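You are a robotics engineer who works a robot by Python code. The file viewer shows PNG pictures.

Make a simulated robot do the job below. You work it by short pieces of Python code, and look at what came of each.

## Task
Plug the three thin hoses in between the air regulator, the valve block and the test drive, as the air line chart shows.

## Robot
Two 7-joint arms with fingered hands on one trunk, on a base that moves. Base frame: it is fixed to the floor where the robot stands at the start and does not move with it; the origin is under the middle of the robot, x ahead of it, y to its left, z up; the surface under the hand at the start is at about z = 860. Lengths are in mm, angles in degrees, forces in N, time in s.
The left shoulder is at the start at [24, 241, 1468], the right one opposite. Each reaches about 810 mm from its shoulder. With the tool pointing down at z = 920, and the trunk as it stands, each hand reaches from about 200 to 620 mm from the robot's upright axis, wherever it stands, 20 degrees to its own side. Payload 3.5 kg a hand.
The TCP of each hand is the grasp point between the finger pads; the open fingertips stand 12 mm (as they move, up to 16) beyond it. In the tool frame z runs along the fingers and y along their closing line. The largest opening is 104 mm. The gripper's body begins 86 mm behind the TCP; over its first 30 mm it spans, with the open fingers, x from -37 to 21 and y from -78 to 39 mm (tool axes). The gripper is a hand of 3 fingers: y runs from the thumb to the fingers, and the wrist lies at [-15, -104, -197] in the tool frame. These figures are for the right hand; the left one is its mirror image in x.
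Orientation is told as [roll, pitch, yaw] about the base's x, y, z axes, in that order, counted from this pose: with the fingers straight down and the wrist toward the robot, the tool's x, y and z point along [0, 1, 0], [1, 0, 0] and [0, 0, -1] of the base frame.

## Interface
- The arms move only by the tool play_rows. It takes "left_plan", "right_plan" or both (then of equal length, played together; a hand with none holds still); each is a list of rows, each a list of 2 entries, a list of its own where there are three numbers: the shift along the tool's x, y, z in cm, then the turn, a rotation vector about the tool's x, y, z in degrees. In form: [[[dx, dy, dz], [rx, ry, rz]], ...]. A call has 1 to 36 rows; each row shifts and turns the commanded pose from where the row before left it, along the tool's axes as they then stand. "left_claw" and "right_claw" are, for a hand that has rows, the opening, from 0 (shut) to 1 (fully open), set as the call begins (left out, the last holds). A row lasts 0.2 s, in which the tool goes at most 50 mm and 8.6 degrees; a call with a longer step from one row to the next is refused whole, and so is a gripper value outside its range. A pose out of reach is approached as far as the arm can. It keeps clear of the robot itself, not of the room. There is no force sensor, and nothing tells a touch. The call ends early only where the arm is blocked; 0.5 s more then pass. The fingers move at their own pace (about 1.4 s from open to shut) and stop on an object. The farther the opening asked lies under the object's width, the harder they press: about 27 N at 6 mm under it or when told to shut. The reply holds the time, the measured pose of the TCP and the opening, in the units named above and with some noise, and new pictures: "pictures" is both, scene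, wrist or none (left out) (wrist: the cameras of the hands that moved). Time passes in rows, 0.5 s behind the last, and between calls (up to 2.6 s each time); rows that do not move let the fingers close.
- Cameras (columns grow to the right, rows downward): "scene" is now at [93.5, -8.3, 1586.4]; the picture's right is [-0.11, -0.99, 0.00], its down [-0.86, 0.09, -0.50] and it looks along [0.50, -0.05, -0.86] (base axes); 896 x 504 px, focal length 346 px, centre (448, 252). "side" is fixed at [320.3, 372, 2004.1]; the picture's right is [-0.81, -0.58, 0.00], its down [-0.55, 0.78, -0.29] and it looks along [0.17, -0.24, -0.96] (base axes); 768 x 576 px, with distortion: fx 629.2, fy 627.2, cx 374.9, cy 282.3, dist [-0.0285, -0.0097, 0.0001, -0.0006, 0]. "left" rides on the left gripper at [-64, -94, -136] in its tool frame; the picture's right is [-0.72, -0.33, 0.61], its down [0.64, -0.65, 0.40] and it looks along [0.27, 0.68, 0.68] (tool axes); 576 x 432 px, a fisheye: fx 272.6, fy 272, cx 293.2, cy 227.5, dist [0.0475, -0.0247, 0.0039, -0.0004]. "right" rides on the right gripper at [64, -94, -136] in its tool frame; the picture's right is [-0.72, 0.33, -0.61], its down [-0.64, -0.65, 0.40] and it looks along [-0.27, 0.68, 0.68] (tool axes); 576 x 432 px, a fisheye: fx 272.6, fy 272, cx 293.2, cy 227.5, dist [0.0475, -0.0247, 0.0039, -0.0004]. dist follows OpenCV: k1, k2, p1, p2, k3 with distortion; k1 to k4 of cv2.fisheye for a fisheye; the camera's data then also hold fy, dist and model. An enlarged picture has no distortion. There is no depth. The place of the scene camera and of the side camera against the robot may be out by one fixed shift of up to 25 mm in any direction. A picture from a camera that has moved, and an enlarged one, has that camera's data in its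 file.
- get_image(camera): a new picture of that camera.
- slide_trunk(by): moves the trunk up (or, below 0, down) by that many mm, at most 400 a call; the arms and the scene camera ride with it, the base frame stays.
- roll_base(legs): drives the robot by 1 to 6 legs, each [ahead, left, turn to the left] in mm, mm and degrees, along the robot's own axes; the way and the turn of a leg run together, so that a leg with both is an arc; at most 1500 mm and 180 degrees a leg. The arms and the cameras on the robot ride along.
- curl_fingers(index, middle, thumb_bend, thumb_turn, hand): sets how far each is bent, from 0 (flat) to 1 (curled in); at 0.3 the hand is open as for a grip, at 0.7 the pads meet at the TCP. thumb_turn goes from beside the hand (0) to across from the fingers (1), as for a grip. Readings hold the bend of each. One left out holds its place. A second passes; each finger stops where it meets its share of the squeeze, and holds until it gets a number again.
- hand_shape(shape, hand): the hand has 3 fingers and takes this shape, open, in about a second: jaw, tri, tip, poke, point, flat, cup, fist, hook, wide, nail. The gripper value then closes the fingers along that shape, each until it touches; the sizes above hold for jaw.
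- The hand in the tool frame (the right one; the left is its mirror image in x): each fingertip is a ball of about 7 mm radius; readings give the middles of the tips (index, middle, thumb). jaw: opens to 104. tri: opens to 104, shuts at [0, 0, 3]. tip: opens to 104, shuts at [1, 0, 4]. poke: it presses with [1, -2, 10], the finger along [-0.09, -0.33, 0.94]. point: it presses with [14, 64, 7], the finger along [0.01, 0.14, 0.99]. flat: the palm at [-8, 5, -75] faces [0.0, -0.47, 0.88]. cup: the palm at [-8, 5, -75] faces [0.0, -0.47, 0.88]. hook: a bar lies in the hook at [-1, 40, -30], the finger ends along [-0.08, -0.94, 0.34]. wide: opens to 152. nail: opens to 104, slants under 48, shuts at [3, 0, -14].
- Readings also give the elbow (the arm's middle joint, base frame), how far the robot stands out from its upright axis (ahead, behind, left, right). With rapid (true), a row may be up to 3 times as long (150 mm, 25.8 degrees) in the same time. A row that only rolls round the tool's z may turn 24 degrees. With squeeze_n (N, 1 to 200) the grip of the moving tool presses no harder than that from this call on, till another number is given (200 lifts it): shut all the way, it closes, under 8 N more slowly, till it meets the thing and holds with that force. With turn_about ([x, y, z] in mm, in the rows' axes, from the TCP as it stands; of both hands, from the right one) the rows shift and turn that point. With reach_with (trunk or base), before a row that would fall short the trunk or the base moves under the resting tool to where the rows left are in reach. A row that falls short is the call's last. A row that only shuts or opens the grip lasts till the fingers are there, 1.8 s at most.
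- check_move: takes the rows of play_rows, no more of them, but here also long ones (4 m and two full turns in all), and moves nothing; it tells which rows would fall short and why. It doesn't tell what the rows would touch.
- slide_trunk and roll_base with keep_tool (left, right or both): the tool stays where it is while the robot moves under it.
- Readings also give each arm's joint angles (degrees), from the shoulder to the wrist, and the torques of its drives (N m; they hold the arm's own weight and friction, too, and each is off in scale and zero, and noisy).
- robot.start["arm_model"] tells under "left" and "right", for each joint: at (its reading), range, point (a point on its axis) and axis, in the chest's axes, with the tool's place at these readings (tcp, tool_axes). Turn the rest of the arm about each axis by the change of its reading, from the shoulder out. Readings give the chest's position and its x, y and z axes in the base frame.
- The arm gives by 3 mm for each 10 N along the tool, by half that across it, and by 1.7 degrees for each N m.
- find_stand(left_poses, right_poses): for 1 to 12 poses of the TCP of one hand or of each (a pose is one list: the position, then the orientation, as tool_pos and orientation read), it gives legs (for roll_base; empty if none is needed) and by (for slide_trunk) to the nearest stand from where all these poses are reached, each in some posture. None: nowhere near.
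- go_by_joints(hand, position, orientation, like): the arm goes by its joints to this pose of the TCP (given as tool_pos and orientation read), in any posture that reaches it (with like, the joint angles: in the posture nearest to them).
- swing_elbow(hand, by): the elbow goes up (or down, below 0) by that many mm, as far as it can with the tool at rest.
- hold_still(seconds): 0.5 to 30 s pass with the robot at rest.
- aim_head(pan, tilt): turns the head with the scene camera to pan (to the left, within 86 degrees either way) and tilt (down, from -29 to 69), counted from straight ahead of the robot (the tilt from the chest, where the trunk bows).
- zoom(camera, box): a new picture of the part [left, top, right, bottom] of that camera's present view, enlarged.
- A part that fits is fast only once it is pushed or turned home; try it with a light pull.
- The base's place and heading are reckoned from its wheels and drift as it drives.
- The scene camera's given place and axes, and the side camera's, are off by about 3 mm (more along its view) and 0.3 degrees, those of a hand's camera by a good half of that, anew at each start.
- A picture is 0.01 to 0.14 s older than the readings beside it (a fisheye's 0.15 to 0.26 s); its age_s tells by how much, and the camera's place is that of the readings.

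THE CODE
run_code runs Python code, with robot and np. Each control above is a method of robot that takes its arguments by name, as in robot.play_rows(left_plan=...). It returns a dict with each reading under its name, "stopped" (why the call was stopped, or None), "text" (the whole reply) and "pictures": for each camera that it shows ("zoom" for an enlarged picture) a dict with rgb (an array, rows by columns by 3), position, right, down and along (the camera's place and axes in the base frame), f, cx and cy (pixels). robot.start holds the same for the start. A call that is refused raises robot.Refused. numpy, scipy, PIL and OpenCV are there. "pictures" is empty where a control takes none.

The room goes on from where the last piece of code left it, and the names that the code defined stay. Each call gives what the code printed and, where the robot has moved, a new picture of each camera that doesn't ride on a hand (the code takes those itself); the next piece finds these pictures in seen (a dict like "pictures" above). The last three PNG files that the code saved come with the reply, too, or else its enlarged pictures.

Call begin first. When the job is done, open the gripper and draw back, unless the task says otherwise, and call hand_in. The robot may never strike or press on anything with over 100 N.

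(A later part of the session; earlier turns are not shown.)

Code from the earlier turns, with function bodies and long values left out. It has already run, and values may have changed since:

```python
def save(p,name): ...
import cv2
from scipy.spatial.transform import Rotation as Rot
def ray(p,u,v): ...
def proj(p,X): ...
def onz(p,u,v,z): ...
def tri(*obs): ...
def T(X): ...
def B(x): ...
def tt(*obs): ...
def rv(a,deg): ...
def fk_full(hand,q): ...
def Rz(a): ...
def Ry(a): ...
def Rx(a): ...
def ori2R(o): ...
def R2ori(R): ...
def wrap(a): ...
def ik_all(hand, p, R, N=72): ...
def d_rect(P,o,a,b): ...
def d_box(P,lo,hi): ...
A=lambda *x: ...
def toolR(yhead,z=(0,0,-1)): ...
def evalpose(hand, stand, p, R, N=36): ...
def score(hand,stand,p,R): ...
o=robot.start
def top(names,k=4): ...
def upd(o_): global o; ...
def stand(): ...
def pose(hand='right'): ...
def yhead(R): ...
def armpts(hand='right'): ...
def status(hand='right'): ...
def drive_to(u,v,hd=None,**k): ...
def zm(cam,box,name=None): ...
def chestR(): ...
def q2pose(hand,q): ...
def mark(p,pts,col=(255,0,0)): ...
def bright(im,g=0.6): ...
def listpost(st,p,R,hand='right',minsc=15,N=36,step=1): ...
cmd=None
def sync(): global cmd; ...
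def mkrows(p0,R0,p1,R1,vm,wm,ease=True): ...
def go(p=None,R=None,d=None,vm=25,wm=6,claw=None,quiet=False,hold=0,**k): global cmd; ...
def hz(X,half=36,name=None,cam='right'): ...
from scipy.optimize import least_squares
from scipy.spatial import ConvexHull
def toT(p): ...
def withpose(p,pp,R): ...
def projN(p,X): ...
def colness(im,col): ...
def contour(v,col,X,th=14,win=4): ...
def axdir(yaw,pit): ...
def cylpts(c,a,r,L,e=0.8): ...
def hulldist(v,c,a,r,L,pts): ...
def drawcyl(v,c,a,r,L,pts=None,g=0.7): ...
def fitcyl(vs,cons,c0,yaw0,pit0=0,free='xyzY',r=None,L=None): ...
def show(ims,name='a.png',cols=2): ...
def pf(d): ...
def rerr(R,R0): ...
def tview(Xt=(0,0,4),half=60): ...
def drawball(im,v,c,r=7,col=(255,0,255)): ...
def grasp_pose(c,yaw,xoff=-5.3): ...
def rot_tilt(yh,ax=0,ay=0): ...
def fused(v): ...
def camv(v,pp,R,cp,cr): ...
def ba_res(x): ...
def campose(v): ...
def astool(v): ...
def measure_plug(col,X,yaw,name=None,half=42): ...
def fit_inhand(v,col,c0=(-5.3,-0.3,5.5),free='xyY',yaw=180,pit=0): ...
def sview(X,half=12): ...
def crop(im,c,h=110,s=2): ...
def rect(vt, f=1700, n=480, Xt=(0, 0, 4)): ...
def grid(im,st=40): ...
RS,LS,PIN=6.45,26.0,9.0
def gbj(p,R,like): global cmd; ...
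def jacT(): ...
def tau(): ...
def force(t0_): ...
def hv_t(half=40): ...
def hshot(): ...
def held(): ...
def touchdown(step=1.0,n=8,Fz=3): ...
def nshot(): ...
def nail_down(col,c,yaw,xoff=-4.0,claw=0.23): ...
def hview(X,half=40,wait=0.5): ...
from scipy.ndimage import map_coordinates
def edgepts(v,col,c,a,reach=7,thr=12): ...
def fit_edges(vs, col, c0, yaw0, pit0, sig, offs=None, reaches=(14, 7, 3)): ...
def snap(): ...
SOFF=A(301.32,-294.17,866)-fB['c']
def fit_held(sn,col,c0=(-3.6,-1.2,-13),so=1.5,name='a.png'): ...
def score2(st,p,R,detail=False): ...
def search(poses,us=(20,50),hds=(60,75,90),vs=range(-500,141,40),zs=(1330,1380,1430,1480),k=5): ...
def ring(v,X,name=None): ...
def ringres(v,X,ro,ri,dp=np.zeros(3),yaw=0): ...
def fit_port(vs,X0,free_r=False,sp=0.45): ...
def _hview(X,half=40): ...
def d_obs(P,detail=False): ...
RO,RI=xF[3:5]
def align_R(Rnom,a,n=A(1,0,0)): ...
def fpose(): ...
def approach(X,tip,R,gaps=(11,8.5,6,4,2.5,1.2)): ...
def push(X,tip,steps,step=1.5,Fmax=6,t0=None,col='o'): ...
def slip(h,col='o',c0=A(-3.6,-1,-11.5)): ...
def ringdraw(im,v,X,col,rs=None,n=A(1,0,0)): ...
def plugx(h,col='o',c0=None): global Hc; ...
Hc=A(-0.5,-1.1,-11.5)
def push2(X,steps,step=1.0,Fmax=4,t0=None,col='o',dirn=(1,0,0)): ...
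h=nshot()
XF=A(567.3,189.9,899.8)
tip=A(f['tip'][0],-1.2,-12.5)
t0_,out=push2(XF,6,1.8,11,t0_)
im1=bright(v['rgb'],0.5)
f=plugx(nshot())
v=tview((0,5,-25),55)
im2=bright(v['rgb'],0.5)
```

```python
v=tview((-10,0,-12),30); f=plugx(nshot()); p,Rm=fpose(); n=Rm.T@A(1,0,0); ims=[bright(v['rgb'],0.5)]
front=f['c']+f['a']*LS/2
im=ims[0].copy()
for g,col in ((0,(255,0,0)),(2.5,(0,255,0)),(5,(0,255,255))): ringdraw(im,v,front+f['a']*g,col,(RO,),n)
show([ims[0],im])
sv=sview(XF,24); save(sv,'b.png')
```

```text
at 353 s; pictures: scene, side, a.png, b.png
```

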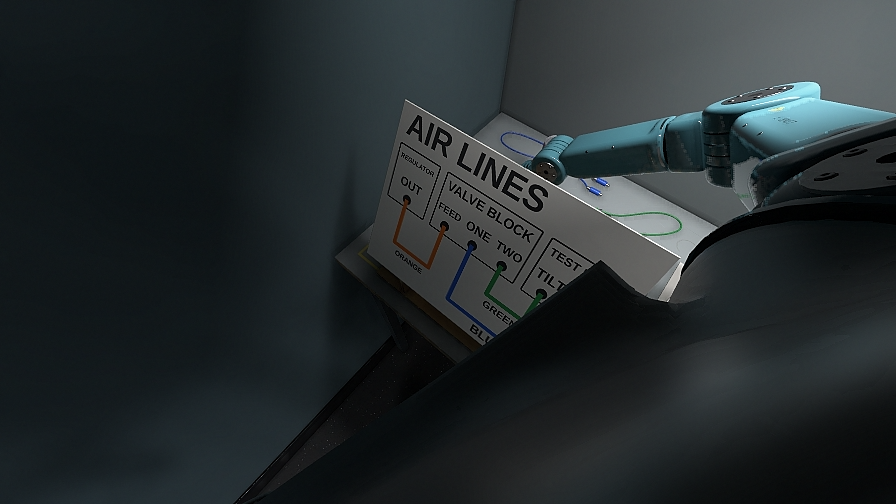

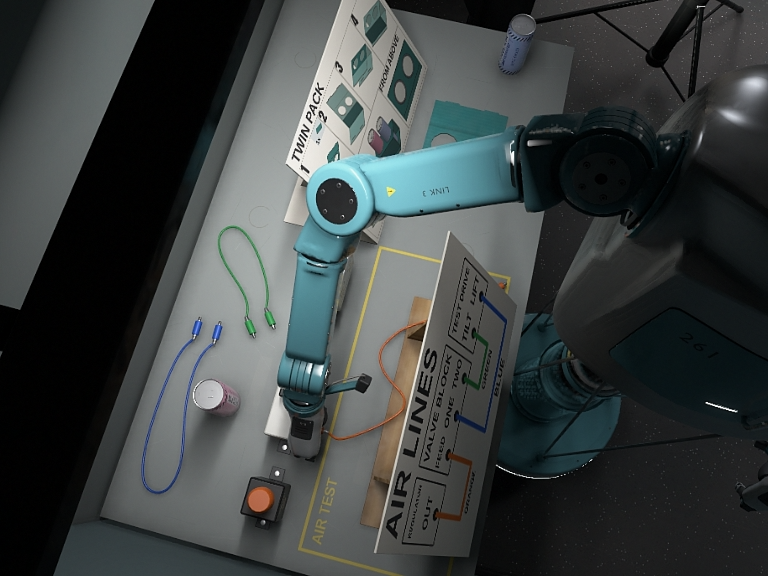

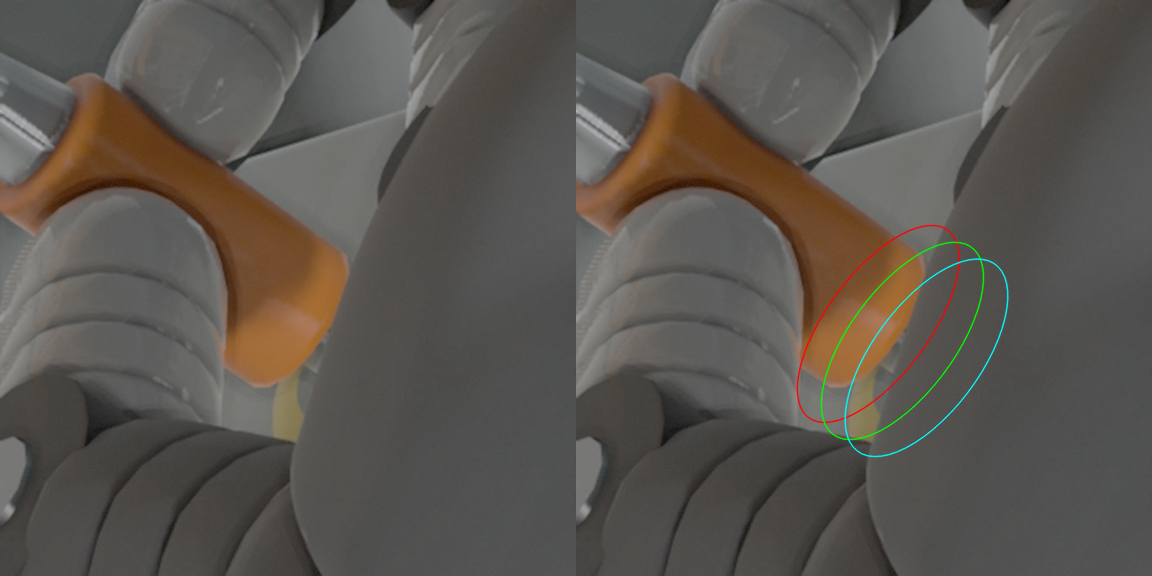

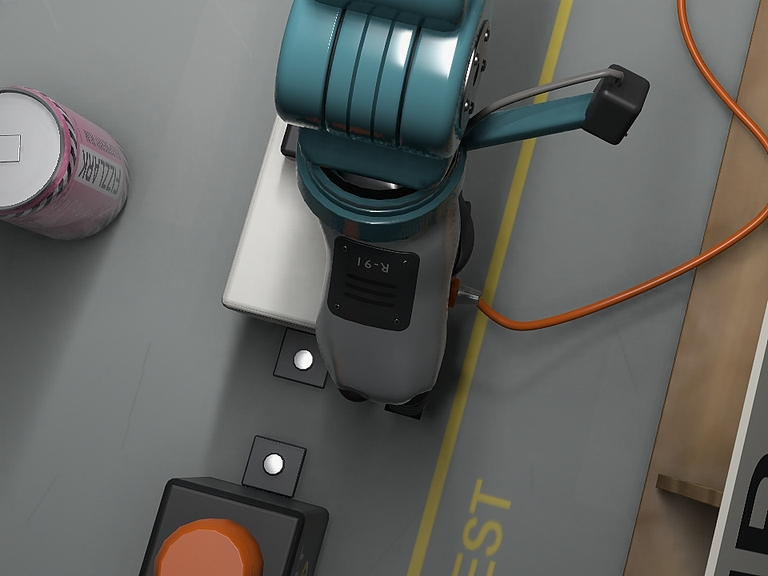

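```python
def turn_about(pt,Rn,d=(0,0,0),n=5):
    global cmd
    p0,R0=cmd; W=p0+R0@A(*pt); rvec=Rot.from_matrix(R0.T@Rn).as_rotvec(); rows=[]; pp,Rp=p0,R0
    for k in np.arange(1,n+1)/n:
        R=R0@Rot.from_rotvec(rvec*k).as_matrix(); p=W+A(*d)*k-R@A(*pt); rows+=mkrows(pp,Rp,p,R,50,8); pp,Rp=p,R
    upd(robot.play_rows(right_plan=rows+[[[0,0,0],[0,0,0]]])); cmd=(pp,Rp)
def rep(tag='',col='o'):
    p,Rm=fpose(); h=nshot(); f=plugx(h,col); a=Rm@f['a']
    print(tag,'c',f['c'],'Y %.1f P %.1f'%(f['Y'],f['P']),'world tip',p+Rm@f['tip']-XP,'dir',np.degrees(a[1:]),'F',force(t0_),'w',o['right_gripper_width']); return h
XP=XF; hs=[]
go(d=(-1.5,0,0),vm=2,quiet=True); hs.append(rep('relax'))
for k in range(2):
    turn_about((4,-2,-11),cmd[1]@Ry(-5),(0,0,0.7)); hs.append(rep('lean'))
status()
show([cv2.resize(grid(bright(s_['rgb'])),(400,400)) for s_ in hs],cols=4)
```

```text
relax c [ -0.24  -2.12 -10.65] Y 179.8 P -6.1 world tip [ 3.76 -0.46  2.4 ] dir [0.65 5.19] F [-4.54 -0.72 -0.97] w 6.0
lean c [  0.05  -2.28 -10.23] Y 181.7 P -2.4 world tip [ 3.61 -1.27  2.48] dir [-1.43  6.51] F [-3.06 -0.77 -1.88] w 5.6
lean c [ 0.42 -2.18 -9.57] Y 182.0 P 4.1 world tip [ 3.74 -2.04  2.89] dir [-1.89  5.19] F [-3.05 -0.63 -2.58] w 5.4
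right tcp [551.31 189.8  891.2 ] yhead 89.2 zax [ 15. -17. -97.] w 5.4 q [32.6, 59.8, -72.7, 79.8, 41.0, -28.5, 25.5] 
   elbow [ 541.97  -94.53 1283.52] wrist [ 534.45  119.51 1103.2 ] clear up (66, 'chart') fore (74, 'chart') cam (44, 'prop') stand [  34.92  -90.47   75.2  1428.6 ] t 357.5
at 357 s; pictures: scene, side, a.png
```

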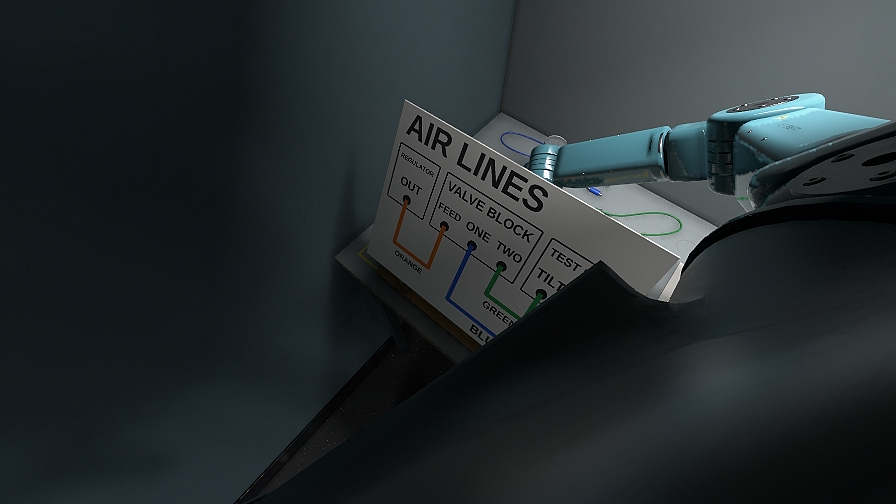

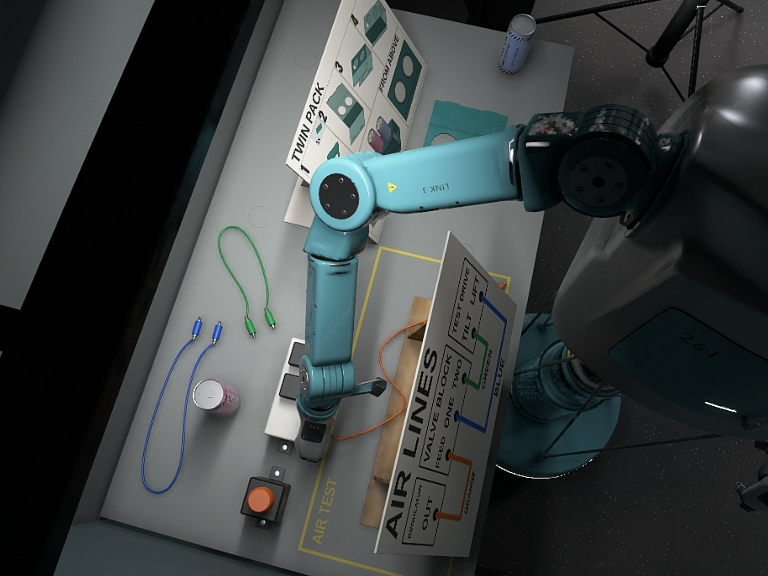

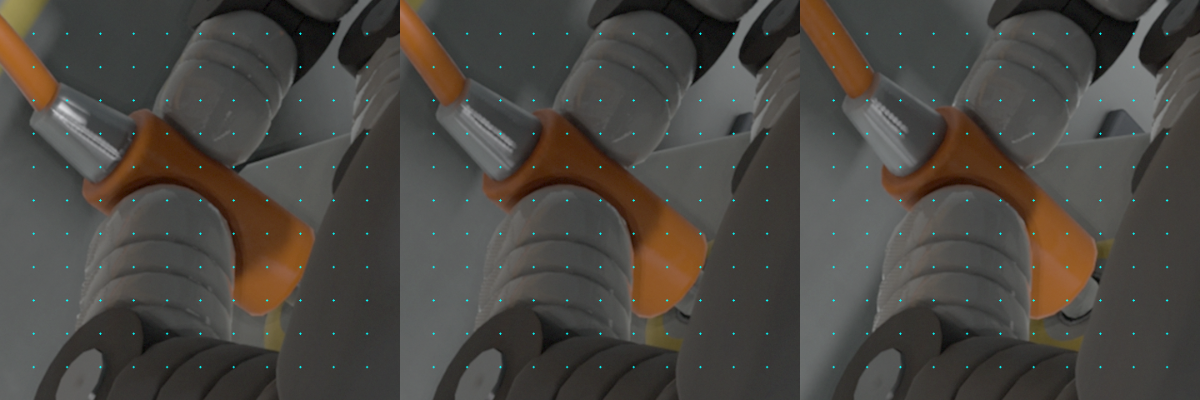

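```python
hs=[]
for k in range(6):
    go(d=(2,0,0),vm=3,quiet=True); hs.append(rep('push'))
    if force(t0_)[0]<-12 or o['right_gripper_width']<3 or Hc[0]>3.5: break
show([cv2.resize(grid(bright(s_['rgb'])),(400,400)) for s_ in hs],cols=3)
```

```text
push c [ 1.01 -2.3  -9.46] Y 182.8 P 3.2 world tip [ 3.92 -2.08  2.74] dir [-2.47  6.15] F [-5.22 -0.05 -1.8 ] w 5.4
push c [ 1.55 -2.4  -9.46] Y 183.7 P 3.1 world tip [ 3.55 -1.9   2.9 ] dir [-3.21  6.29] F [-7.6  -0.15 -1.1 ] w 5.5
push c [ 2.44 -2.44 -9.55] Y 183.8 P 1.5 world tip [ 3.31 -2.04  3.39] dir [-3.03  8.  ] F [-7.69 -0.05 -0.09] w 5.5
push c [ 3.07 -2.79 -9.41] Y 184.1 P 0.9 world tip [ 4.69 -1.87  3.26] dir [-3.07  8.61] F [-9.42  0.97 -1.12] w 5.4
push c [ 3.54 -2.9  -9.46] Y 185.1 P 0.7 world tip [ 4.71 -2.39  3.54] dir [-3.88  9.03] F [-11.89   0.42  -1.9 ] w 5.4
at 362 s; pictures: scene, side, a.png
```

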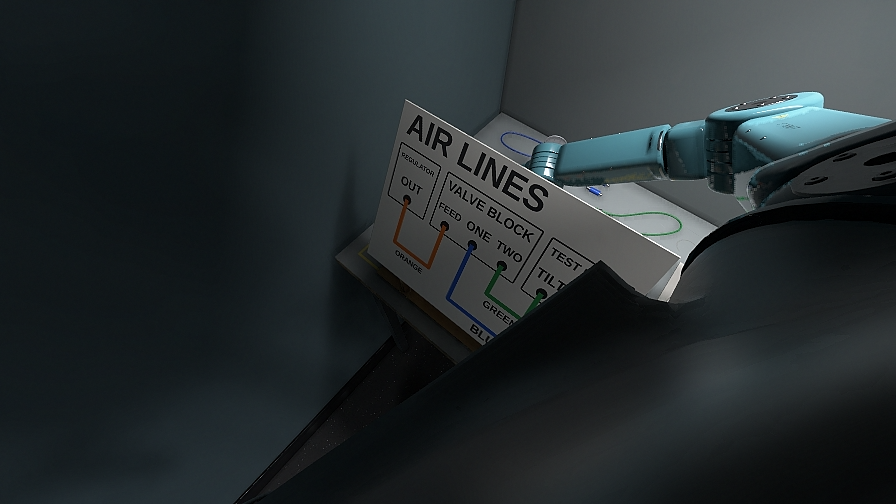

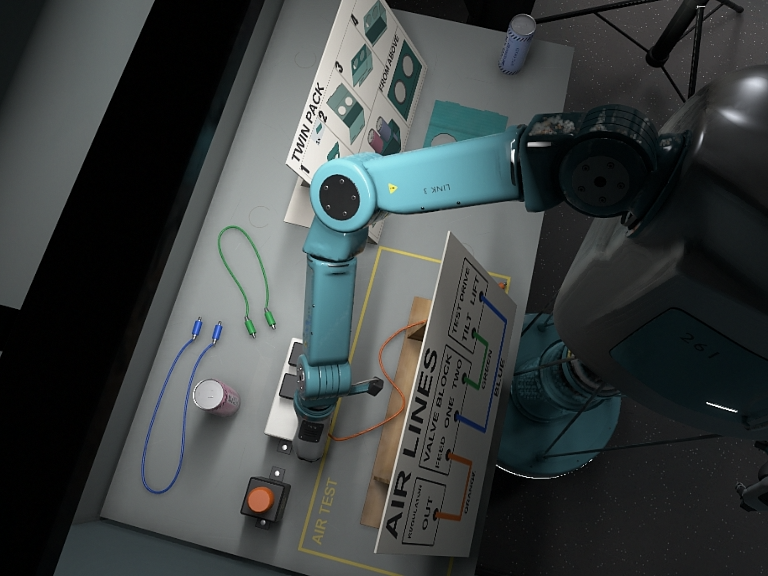

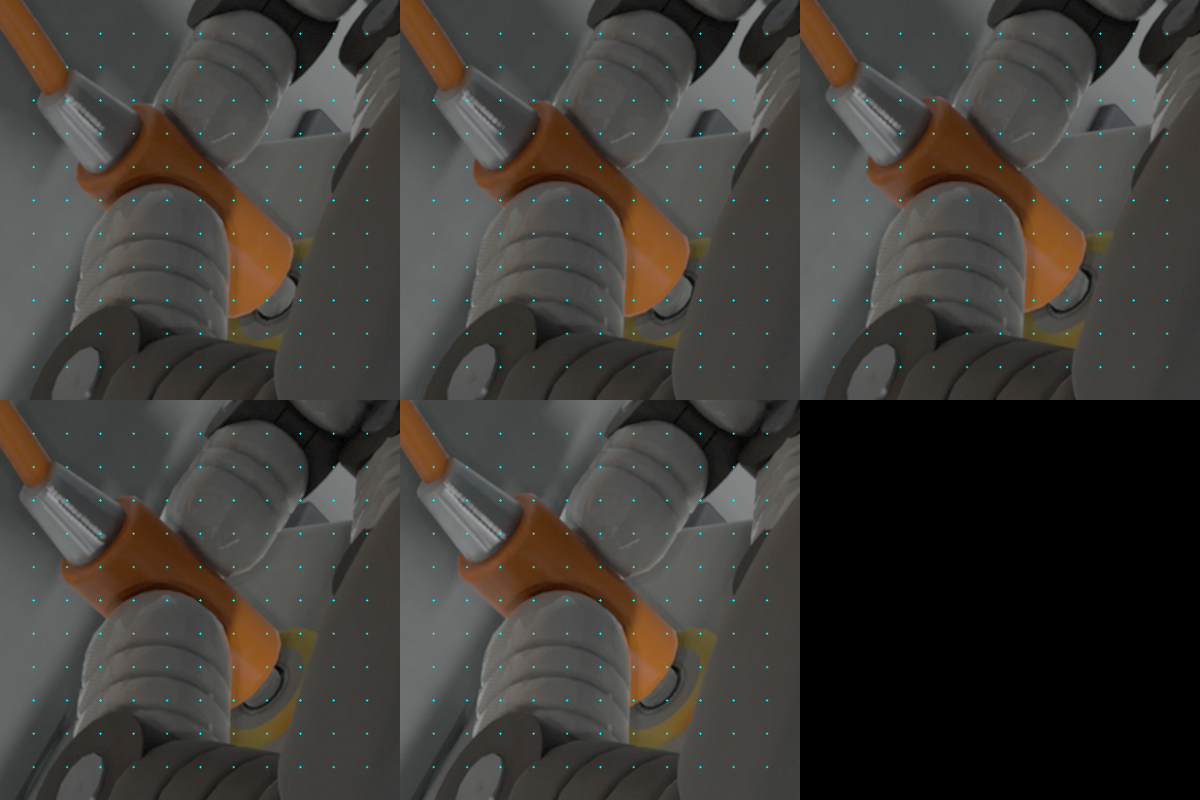

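```python
def ring_edges(v,X,n,reach=6):
    im=np.asarray(v['rgb']).astype(np.float32); R_,G_,B_=im[...,0],im[...,1],im[...,2]
    D=cv2.GaussianBlur(np.minimum(R_,G_)-B_-0.8*np.abs(R_-G_-0.25*(G_-B_)),(0,0),0.9)
    b=np.cross(n,[0,0.01,1.]); b/=np.linalg.norm(b); c=np.cross(n,b); t=np.linspace(0,2*np.pi,160,endpoint=False); dirs=np.cos(t)[:,None]*b+np.sin(t)[:,None]*c
    s=np.arange(-reach-4,reach+4.01,0.5); out=[]
    for r0,sg in ((RO,1),(RI,-1)):
        Q=projN(v,X+r0*dirs); Tn=np.roll(Q,-1,0)-np.roll(Q,1,0); Tn/=np.linalg.norm(Tn,axis=1)[:,None]; N=np.stack([Tn[:,1],-Tn[:,0]],1); N*=np.sign(((Q-Q.mean(0))*N).sum(1))[:,None]*sg
        P=Q[:,None]+N[:,None]*s[None,:,None]; pr=map_coordinates(D,[P[...,1],P[...,0]],order=1,mode='nearest'); pts=[]
        for i in range(len(Q)):
            g=pr[i,:-4]-pr[i,4:]; g[:6]=0; g[-6:]=0; k=g.argmax()+2
            if k<8 or k>len(s)-9: continue
            a_in=pr[i,k-7:k-4].mean(); a_out=pr[i,k+5:k+8].mean()
            if a_in-a_out<8 or a_in<8 or a_out<-4: continue
            m=(a_in+a_out)/2; w=pr[i,k-4:k+5]; j=np.where((w[:-1]>=m)&(w[1:]<m))[0]
            if len(j)==1: j=j[0]; pts.append(Q[i]+N[i]*(s[k-4+j]+0.5*(w[j]-m)/(w[j]-w[j+1])))
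        out.append(np.array(pts).reshape(-1,2))
    return out
def fit_ring_t(v,X0,n,sig=1.5):
    b=np.cross(n,[0,0.01,1.]); b/=np.linalg.norm(b); c=np.cross(n,b); t=np.linspace(0,2*np.pi,120,endpoint=False); dirs=np.cos(t)[:,None]*b+np.sin(t)[:,None]*c
    x=X0.copy()
    for reach in (16,8,4):
        E=ring_edges(v,x,n,reach)
        def res(x):
            out=[(x-X0)/sig]
            for r0,pts in zip((RO,RI),E):
                if len(pts): H=ConvexHull(projN(v,x+r0*dirs)); e=(pts@H.equations[:,:2].T+H.equations[:,2]).max(1); fs=max(0.8,reach/4); out.append(np.sign(e)*np.sqrt(np.log1p((e/fs)**2))*fs*0.4)
            return np.concatenate(out)
        x=least_squares(res,x,max_nfev=20).x
    return x,E
def gapview(col='o',X=None,verbose=True):
    X=XP if X is None else X
    p,Rm=fpose(); n=Rm.T@A(1,0,0); v=rect(tview((-6,0,-11),36),f=1700,n=480,Xt=(-6,0,-11)); f=plugx(v,col)
    xr,E=fit_ring_t(v,Rm.T@(X-p),n); im=f['ims'][0].copy(); ringdraw(im,v,xr,(0,255,0),None,n)
    for e in E:
        for q in np.round(e).astype(int):
            if 0<=q[0]<480 and 0<=q[1]<480: im[q[1],q[0]]=(255,0,0)
    # work in the picture: put the ring centre on the plane through the plug axis that faces the camera
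    front=f['c']+f['a']*LS/2; w=front-v['position']; w/=np.linalg.norm(w); lat=np.cross(f['a'],w); lat/=np.linalg.norm(lat); nn=np.cross(lat,f['a'])
    d=xr-v['position']; Xr=v['position']+d*((front-v['position'])@nn)/(d@nn)
    gap=(Xr-front)@f['a']; off=(Xr-front)@lat; ang=np.degrees(np.arcsin(n@lat))
    if verbose: print('gap %.2f off %.2f ang %.1f'%(gap,off,ang),'lat(world)',Rm@lat,'ring-front(world)',Rm@(xr-front),'ring world',p+Rm@xr-X,'n',[len(e) for e in E],'c',f['c'],'dir',np.degrees((Rm@f['a'])[1:]),'F',force(t0_),'w',o['right_gripper_width'])
    return gap,im
g,im=gapview(); show([im])
```

```text
gap 3.01 off 0.30 ang -0.9 lat(world) [-0.02  0.88  0.47] ring-front(world) [ 5.14  1.66 -2.29] ring world [ 1.   -0.12 -0.13] n [54, 92] c [ 3.53 -2.93 -9.5 ] dir [-3.86  8.99] F [-11.92   0.37  -1.8 ] w 5.4
at 363 s; pictures: scene, side, a.png
```

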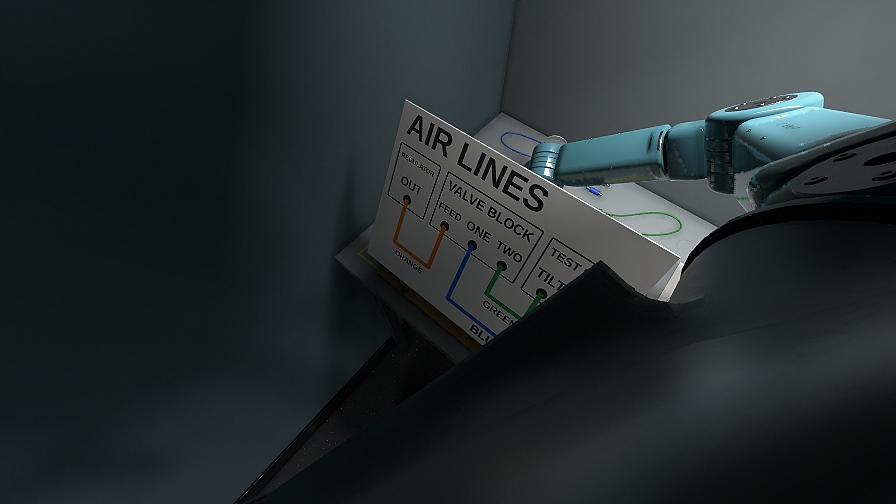

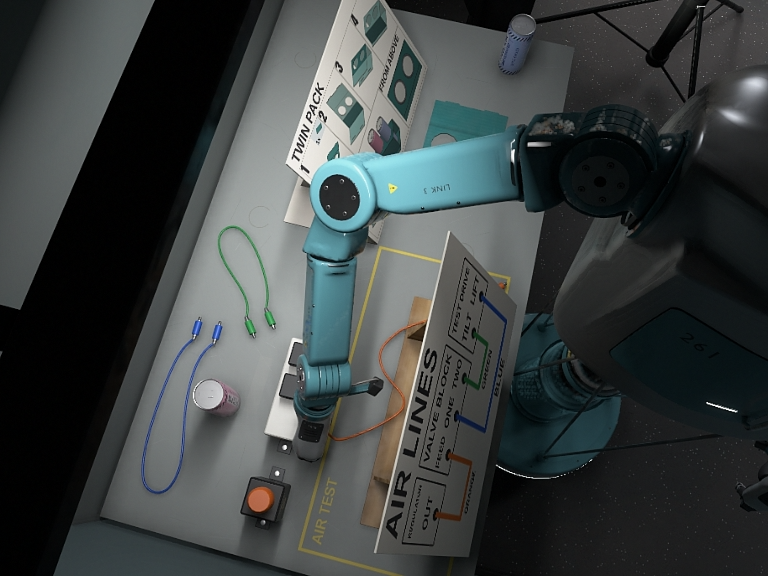

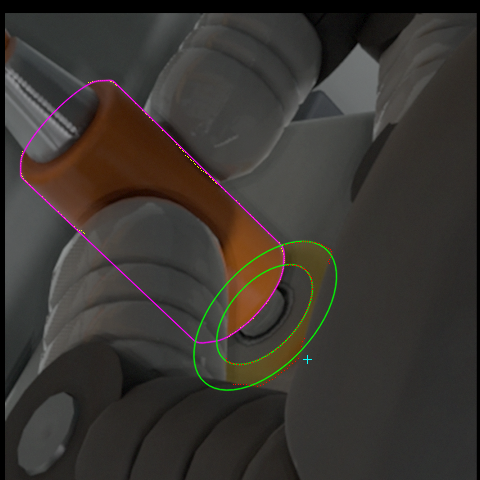

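```python
ims=[]
for k in range(5):
    go(d=(-3,0,0),vm=3,quiet=True); g,im=gapview(); ims.append(im)
    if force(t0_)[0]>1.5: break
show([cv2.resize(i,(400,400)) for i in ims],cols=5)
```

```text
gap 2.96 off 0.32 ang -1.1 lat(world) [-0.02  0.88  0.47] ring-front(world) [ 5.03  1.65 -2.2 ] ring world [ 0.92 -0.14  0.  ] n [55, 91] c [ 3.36 -2.93 -9.46] dir [-3.53  8.92] F [-6.98  1.02 -2.26] w 5.4
gap 2.94 off 0.36 ang -1.4 lat(world) [-0.02  0.89  0.46] ring-front(world) [ 5.05  1.72 -2.24] ring world [ 0.61 -0.28 -0.25] n [55, 89] c [ 3.01 -2.91 -9.35] dir [-2.86  8.38] F [-2.68  1.24 -2.45] w 5.4
gap 3.02 off 0.44 ang -2.8 lat(world) [-0.05  0.89  0.45] ring-front(world) [ 4.88  1.7  -1.87] ring world [ 0.15 -0.36 -0.8 ] n [52, 78] c [ 2.03 -2.86 -9.15] dir [-1.03  8.28] F [ 2.81  1.22 -1.94] w 5.0
at 366 s; pictures: scene, side, a.png
```

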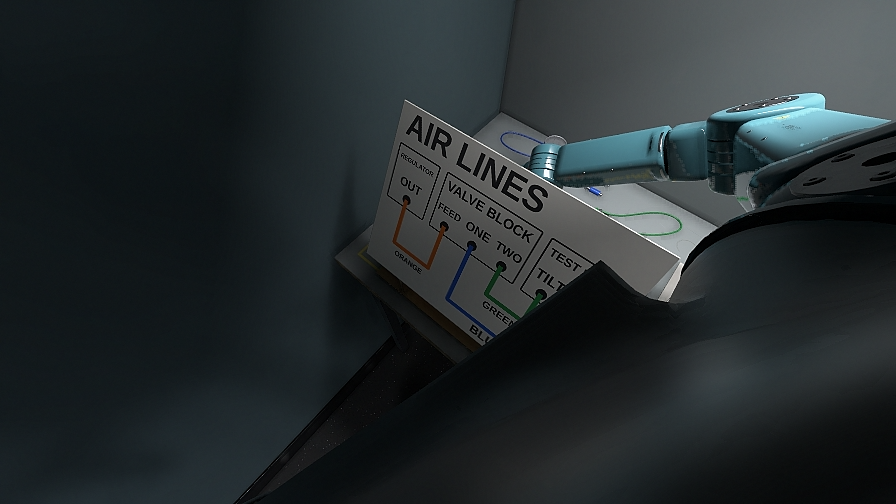

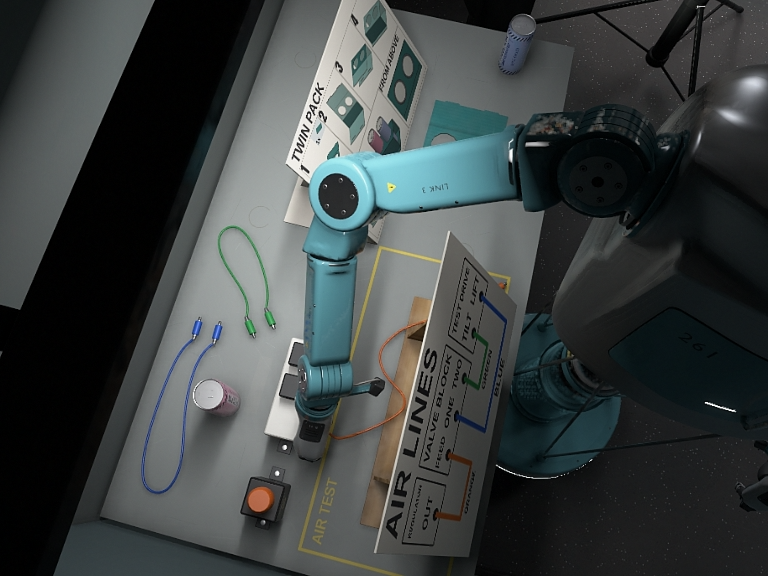

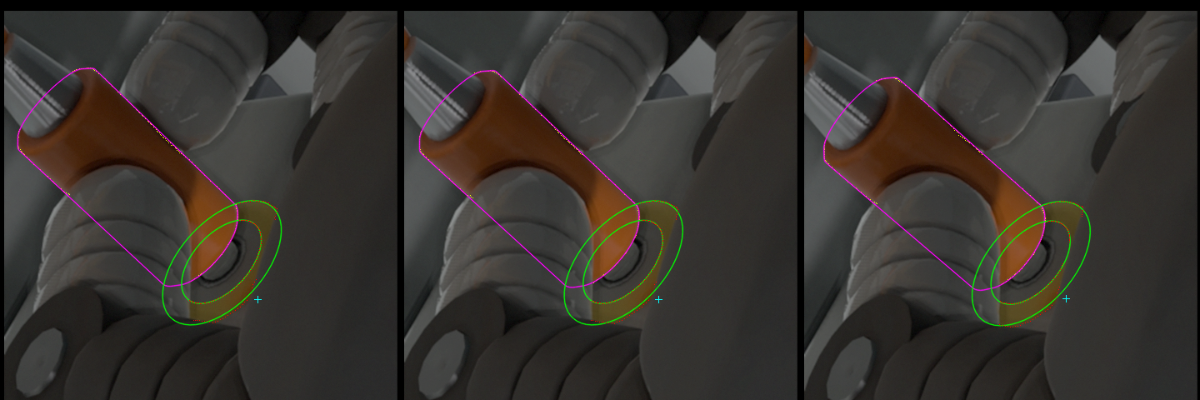

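```python
go(d=(1.5,0,0),vm=3,quiet=True)
go(claw=0.22,hold=4,quiet=True); print(o['right_gripper_width'],force(t0_))
g,im=gapview(); ims=[im]
go(d=(-10,0,0),vm=4,quiet=True,hold=1); va=hview(XP-A(10,0,0),42)
go(d=(0,0,28),vm=8,quiet=True); go(d=(0,40,0),vm=10,quiet=True); vb=hview(XP-A(15,0,0),45)
status()
sv=sview(XP,14)
show([im,bright(va['rgb']),bright(vb['rgb'])],cols=3)
```

```text
23.7 [0.09 0.08 0.02]
gap 2.29 off -4.11 ang -5.5 lat(world) [-0.1   0.89  0.44] ring-front(world) [ 5.39 -1.7  -4.96] ring world [ 0.91  0.18 -0.5 ] n [65, 107] c [  2.16  -0.72 -11.61] dir [ 0.11 12.01] F [-0.03  0.44  0.15] w 23.7
right tcp [542.72 230.82 919.  ] yhead 89.3 zax [ 15. -18. -97.] w 23.7 q [37.7, 57.2, -71.2, 79.6, 45.3, -34.9, 21.1] 
   elbow [ 539.43  -71.99 1284.95] wrist [ 527.07  161.68 1131.22] clear up (66, 'chart') fore (68, 'chart') cam (54, 'prop') stand [  34.92  -90.47   75.2  1429.  ] t 373.6
at 374 s; pictures: scene, side, a.png
```

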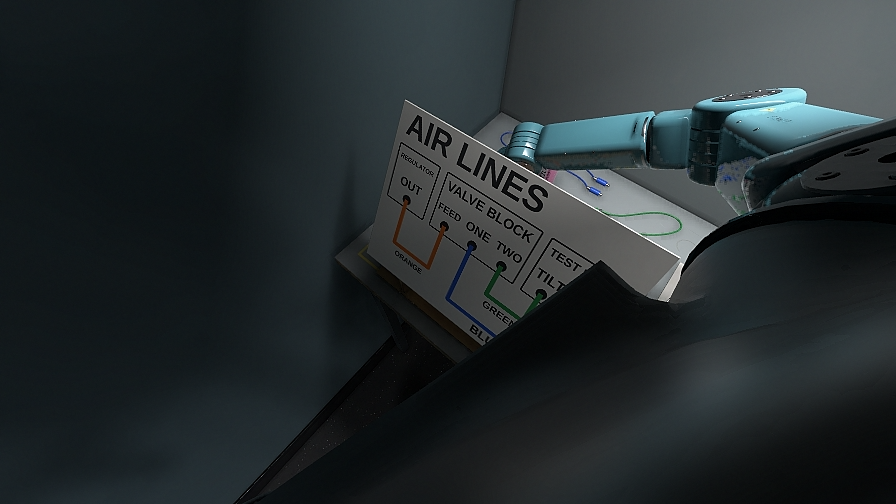

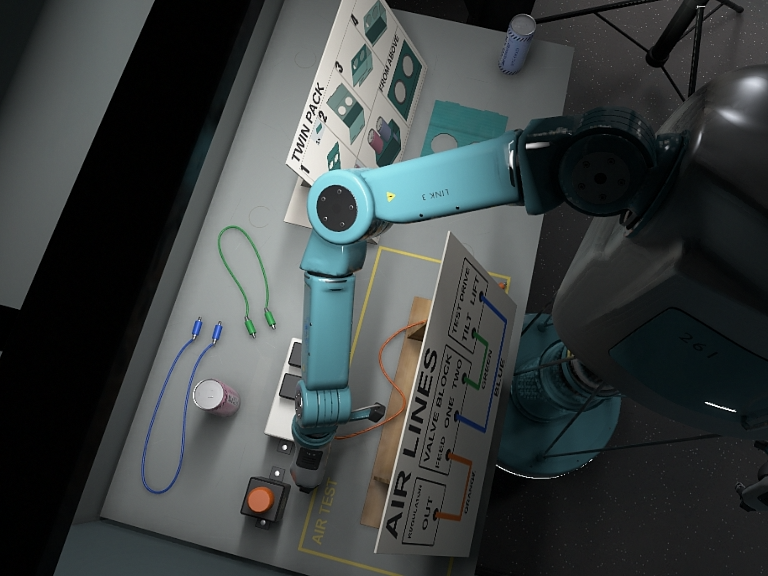

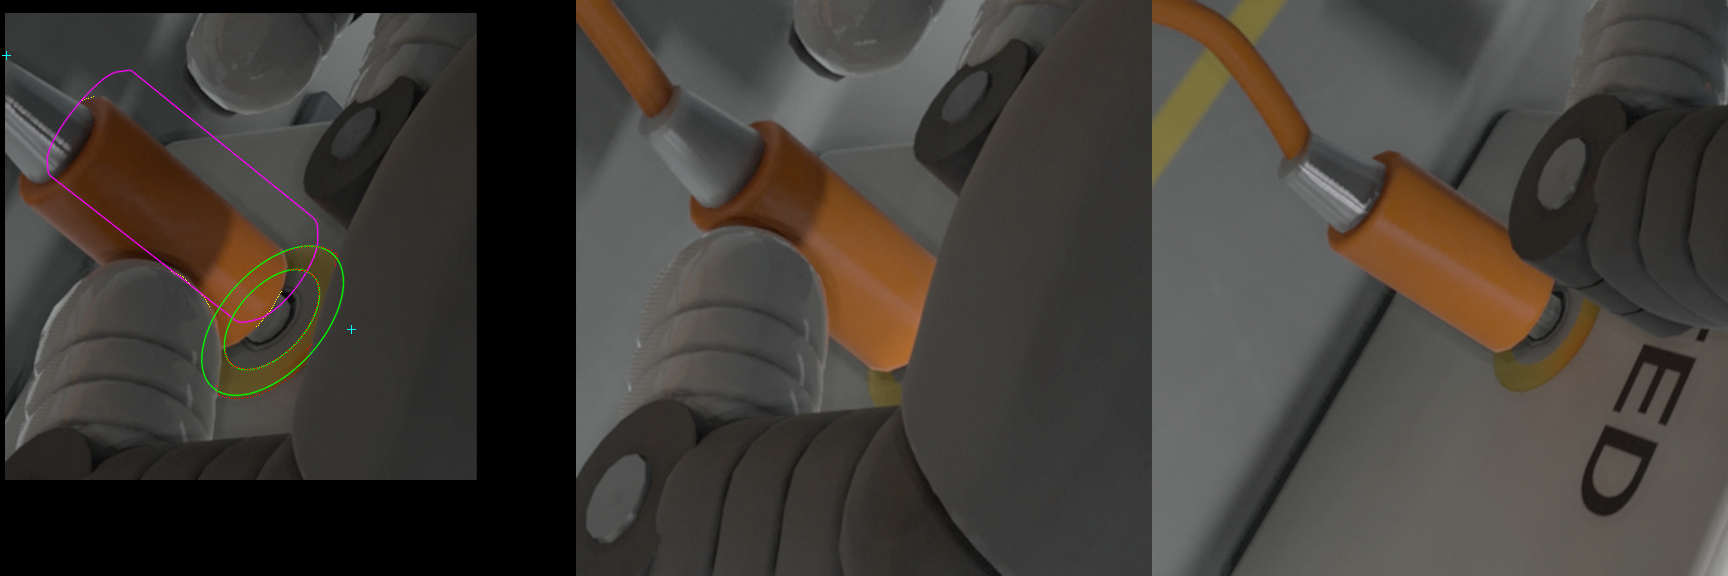

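```python
go((545,248,925),quiet=True); vc=hview(XP-A(15,0,0),45)
go((560,205,965),rot_tilt(90,0,0),quiet=True); vd=hview(XP-A(15,0,0),42)
go((545,110,965),quiet=True); status()
sv=sview(XP-A(15,0,0),16); sv['position']=sv['position']+SOFF
fp_=fit_edges([va,vb,vc,vd],'o',XP-A(17,0,0.5),0,2,[3,3,3,8,8],offs=[4]*4,reaches=(14,10,7,3))
show([cv2.resize(i,(400,400)) for i in fp_['ims']],cols=4); show([crop(bright(sv['rgb'],0.7),projN(sv,XP-A(15,0,0)),120,3)],'b.png')
```

```text
right tcp [544.66 108.89 963.9 ] yhead 90.1 zax [   1.    0. -100.] w 23.7 q [4.8, 82.9, -53.9, 102.1, 24.4, -10.4, 50.2] 
   elbow [ 570.05 -181.33 1369.68] wrist [ 559.77    5.8  1161.68] clear up (135, 'chart') fore (97, 'chart') cam (62, 'rib') stand [  34.92  -90.47   75.2  1429.  ] t 377.8
c [550.06 188.73 899.21] Y 2.6 P 3.8 tip [571.98 189.73 900.68] sd [0.26 0.19 0.3  0.13 0.42] n [203, 246, 262, 268] med [0.53, 0.35, 0.25, 0.36]
at 378 s; pictures: scene, side, a.png, b.png
```

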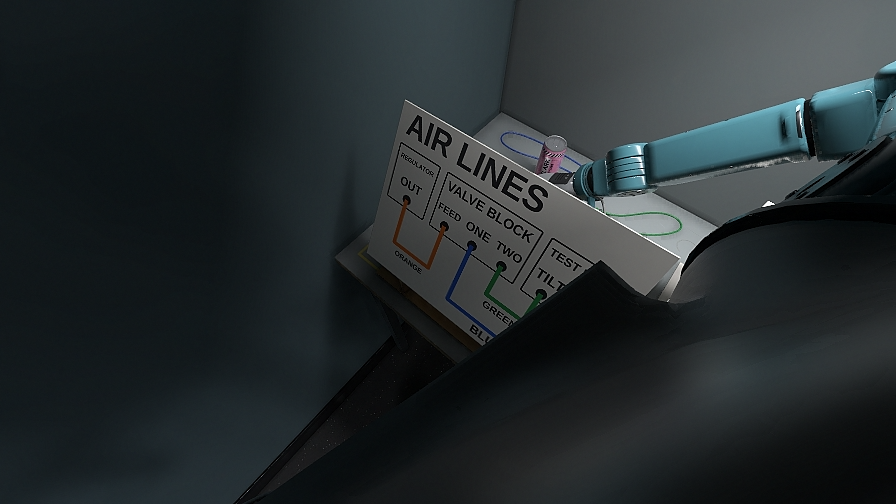

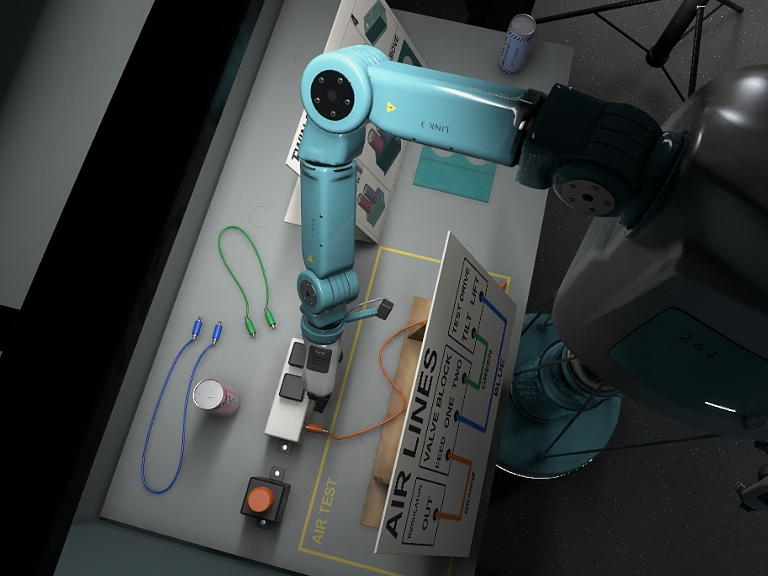

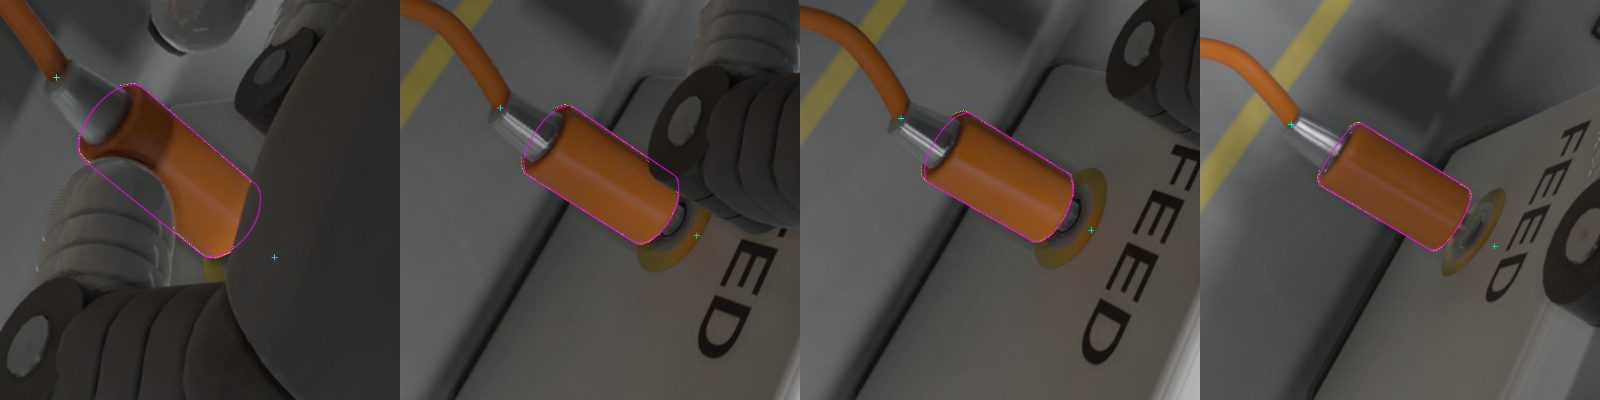

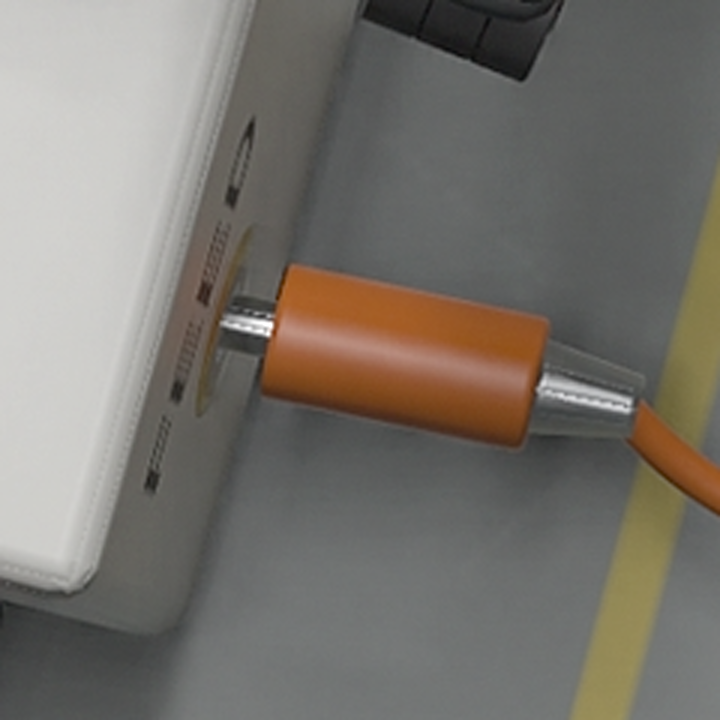

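```python
PINCH=A(3,-0.8,-14.3)
def servo(pt,X,R,n=3):
    go(X-R@pt,R,vm=6,wm=4,quiet=True)
    for k in range(n):
        p,Rm=fpose(); e=p+Rm@pt-X
        if k<n-1: go(d=-e*0.6,vm=3,quiet=True)
    return e
Rp=rot_tilt(90,10,-10); cP=fp_['c']; aP=fp_['a']; Xc=cP-aP*(LS/2+6)
go(Xc-Rp@PINCH+A(0,0,45),Rp,vm=20,wm=4,claw=0.22)
print(servo(PINCH,Xc,Rp)); t0_=tau()
go(claw=0.0,squeeze_n=14,hold=4,quiet=True); print(o['right_gripper_width'],o['right_fingertips'],force(t0_))
h=nshot(); Hc=cmd[1].T@(cP-cmd[0]); print(Hc); f=fit_edges([dict(h)],'o',Hc,182,7,[2,1,1,3,3]); show(f['ims'])
```

```text
err [ 0.54 -0.19 -1.05] [ 0.1  -0.2   0.13]
right tcp [537.09 186.11 928.4 ] yhead 90.1 zax [ 18. -17. -97.] w 23.7 q [28.6, 64.1, -65.1, 91.6, 37.2, -36.6, 27.5] 
   elbow [ 549.03 -113.32 1294.62] wrist [ 515.12  117.04 1139.17] clear up (76, 'chart') fore (64, 'chart') cam (54, 'prop') stand [  34.92  -90.47   75.2  1426.8 ] t 379.6
[-0.73 -0.47 -1.44]
1.3 [[3.9, 5.5, -13.5], [-9.2, -4.7, -57.0], [2.1, -11.0, -15.8]] [-1.56 -0.46  0.09]
[-15.44  -0.3  -11.97]
c [-17.87   0.17 -12.6 ] Y 178.1 P 4.8 tip [-39.78   0.91 -10.76] sd [0.35 0.43 0.6  1.86 2.22] n [88] med [0.2]
at 386 s; pictures: scene, side, a.png
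```

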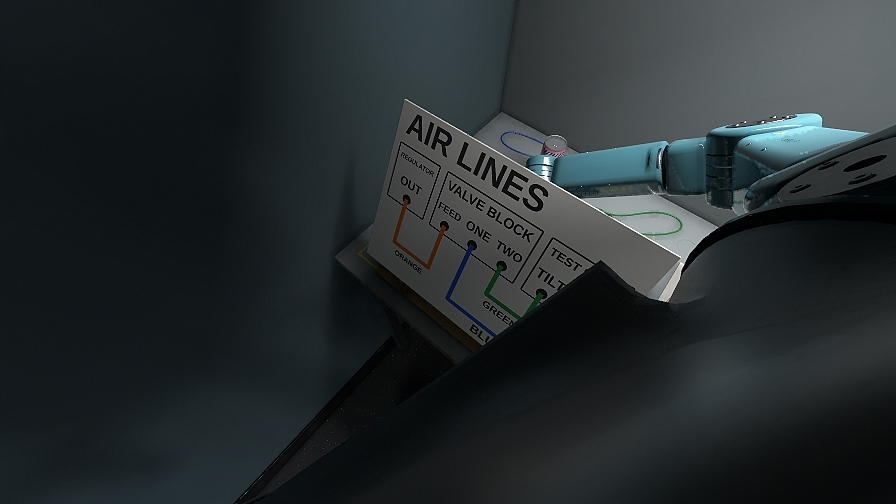

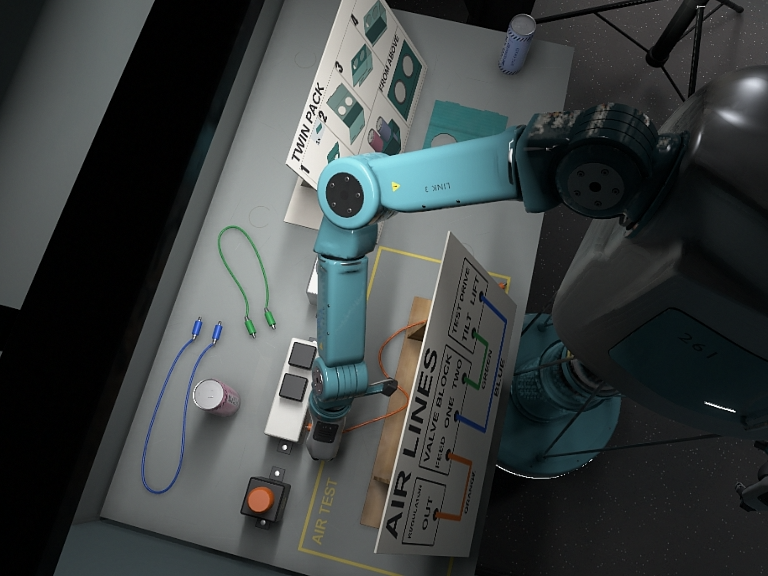

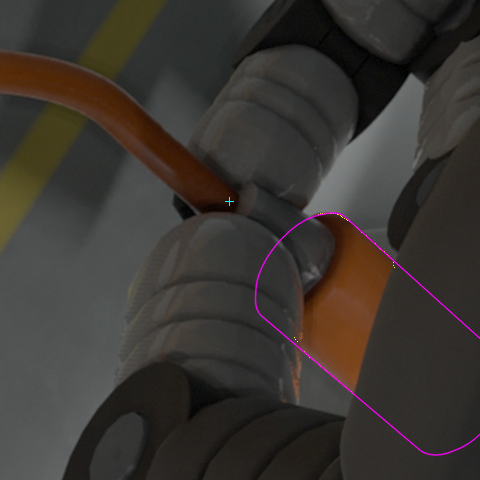

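```python
def sideshot(X,h=70,s=3):
    sv=sview(X,16); sv['position']=sv['position']+SOFF; return crop(bright(sv['rgb'],0.7),projN(sv,X),h,s)
ims=[];hs=[]
for k in range(9):
    go(d=(2,0,0),vm=3,quiet=True); p,Rm=fpose(); F=force(t0_); print(k,'pinch',p+Rm@PINCH-Xc,'F',F,o['right_gripper_width'],o['right_fingertips'][0],o['right_fingertips'][2]); ims.append(sideshot(XP-A(8,0,0),60,2.5)); hs.append(nshot())
    if F[0]<-19 or np.abs(F[1:]).max()>7: break
show(ims,cols=5); show([cv2.resize(grid(bright(s_['rgb'])),(300,300)) for s_ in hs],'b.png',cols=5)
```

```text
0 pinch [-0.59 -0.09 -0.75] F [-3.86 -0.82  0.09] 1.3 [3.9, 5.5, -13.5] [3.8, -11.2, -15.7]
1 pinch [ 0.52 -0.28 -0.96] F [-6.94 -1.1   1.22] 1.4 [3.9, 5.5, -13.5] [3.8, -11.2, -15.7]
2 pinch [ 0.34  0.27 -0.31] F [-9.07 -1.44  0.46] 1.6 [3.9, 5.5, -13.5] [3.8, -11.2, -15.7]
3 pinch [ 1.56  0.08 -0.7 ] F [-10.99  -0.56  -0.1 ] 1.6 [3.9, 5.5, -13.5] [4.3, -11.1, -16.8]
4 pinch [ 3.94  0.39 -1.55] F [-9.42 -0.73 -3.55] 0.0 [4.4, 1.8, -14.3] [4.1, -8.4, -16.2]
clock: 391.9
left_tool_pos: [-265.6, -46.1, 813.1]
left_orientation: [12.9, 41.7, 98.2]
left_gripper_width: 103.8
left_shape: jaw
left_bend: [0.3, 0.3, 0.3, 0.97]
left_fingertips: [[-5.1, 58.0, 2.7], [11.1, 59.0, 2.8], [0.3, -59.0, 2.0]]
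left_joint angles: [-35.4, 14.1, -1.4, 101.3, 1.2, -69.8, 2.2]
left_joint torques: [-0.94, 2.18, 1.07, 3.38, -0.04, -0.03, -0.01]
left_elbow: [-227.3, -227.8, 1174.1]
right_tool_pos: [435.9, 370.4, 883.0]
right_orientation: [-10.0, 9.9, 111.6]
right_gripper_width: 0.0
right_shape: nail
right_bend: [0.77, 1.0, 1.0, 1.0]
right_fingertips: [[4.4, 1.8, -14.3], [-9
Traceback (most recent call last):
  File "code74", line 6, in <module>
    go(d=(2,0,0),vm=3,quiet=True); p,Rm=fpose(); F=force(t0_); print(k,'pinch',p+Rm@PINCH-Xc,'F',F,o['right_gripper_width'],o['right_fingertips'][0],o['right_fingertips'][2]); ims.append(sideshot(XP-A(8,0,0),60,2.5)); hs.append(nshot())
    ~~^^^^^^^^^^^^^^^^^^^^^^^^^^^
  File "code17", line 28, in go
    if np.linalg.norm(e)>8: print(o['text'][:600]); sync(); raise RuntimeError('short')
                                                            ^^^^^^^^^^^^^^^^^^^^^^^^^^^
RuntimeError: short
at 392 s; pictures: scene, side, 671_zoom.png, 675_zoom.png, 676_zoom.png
```

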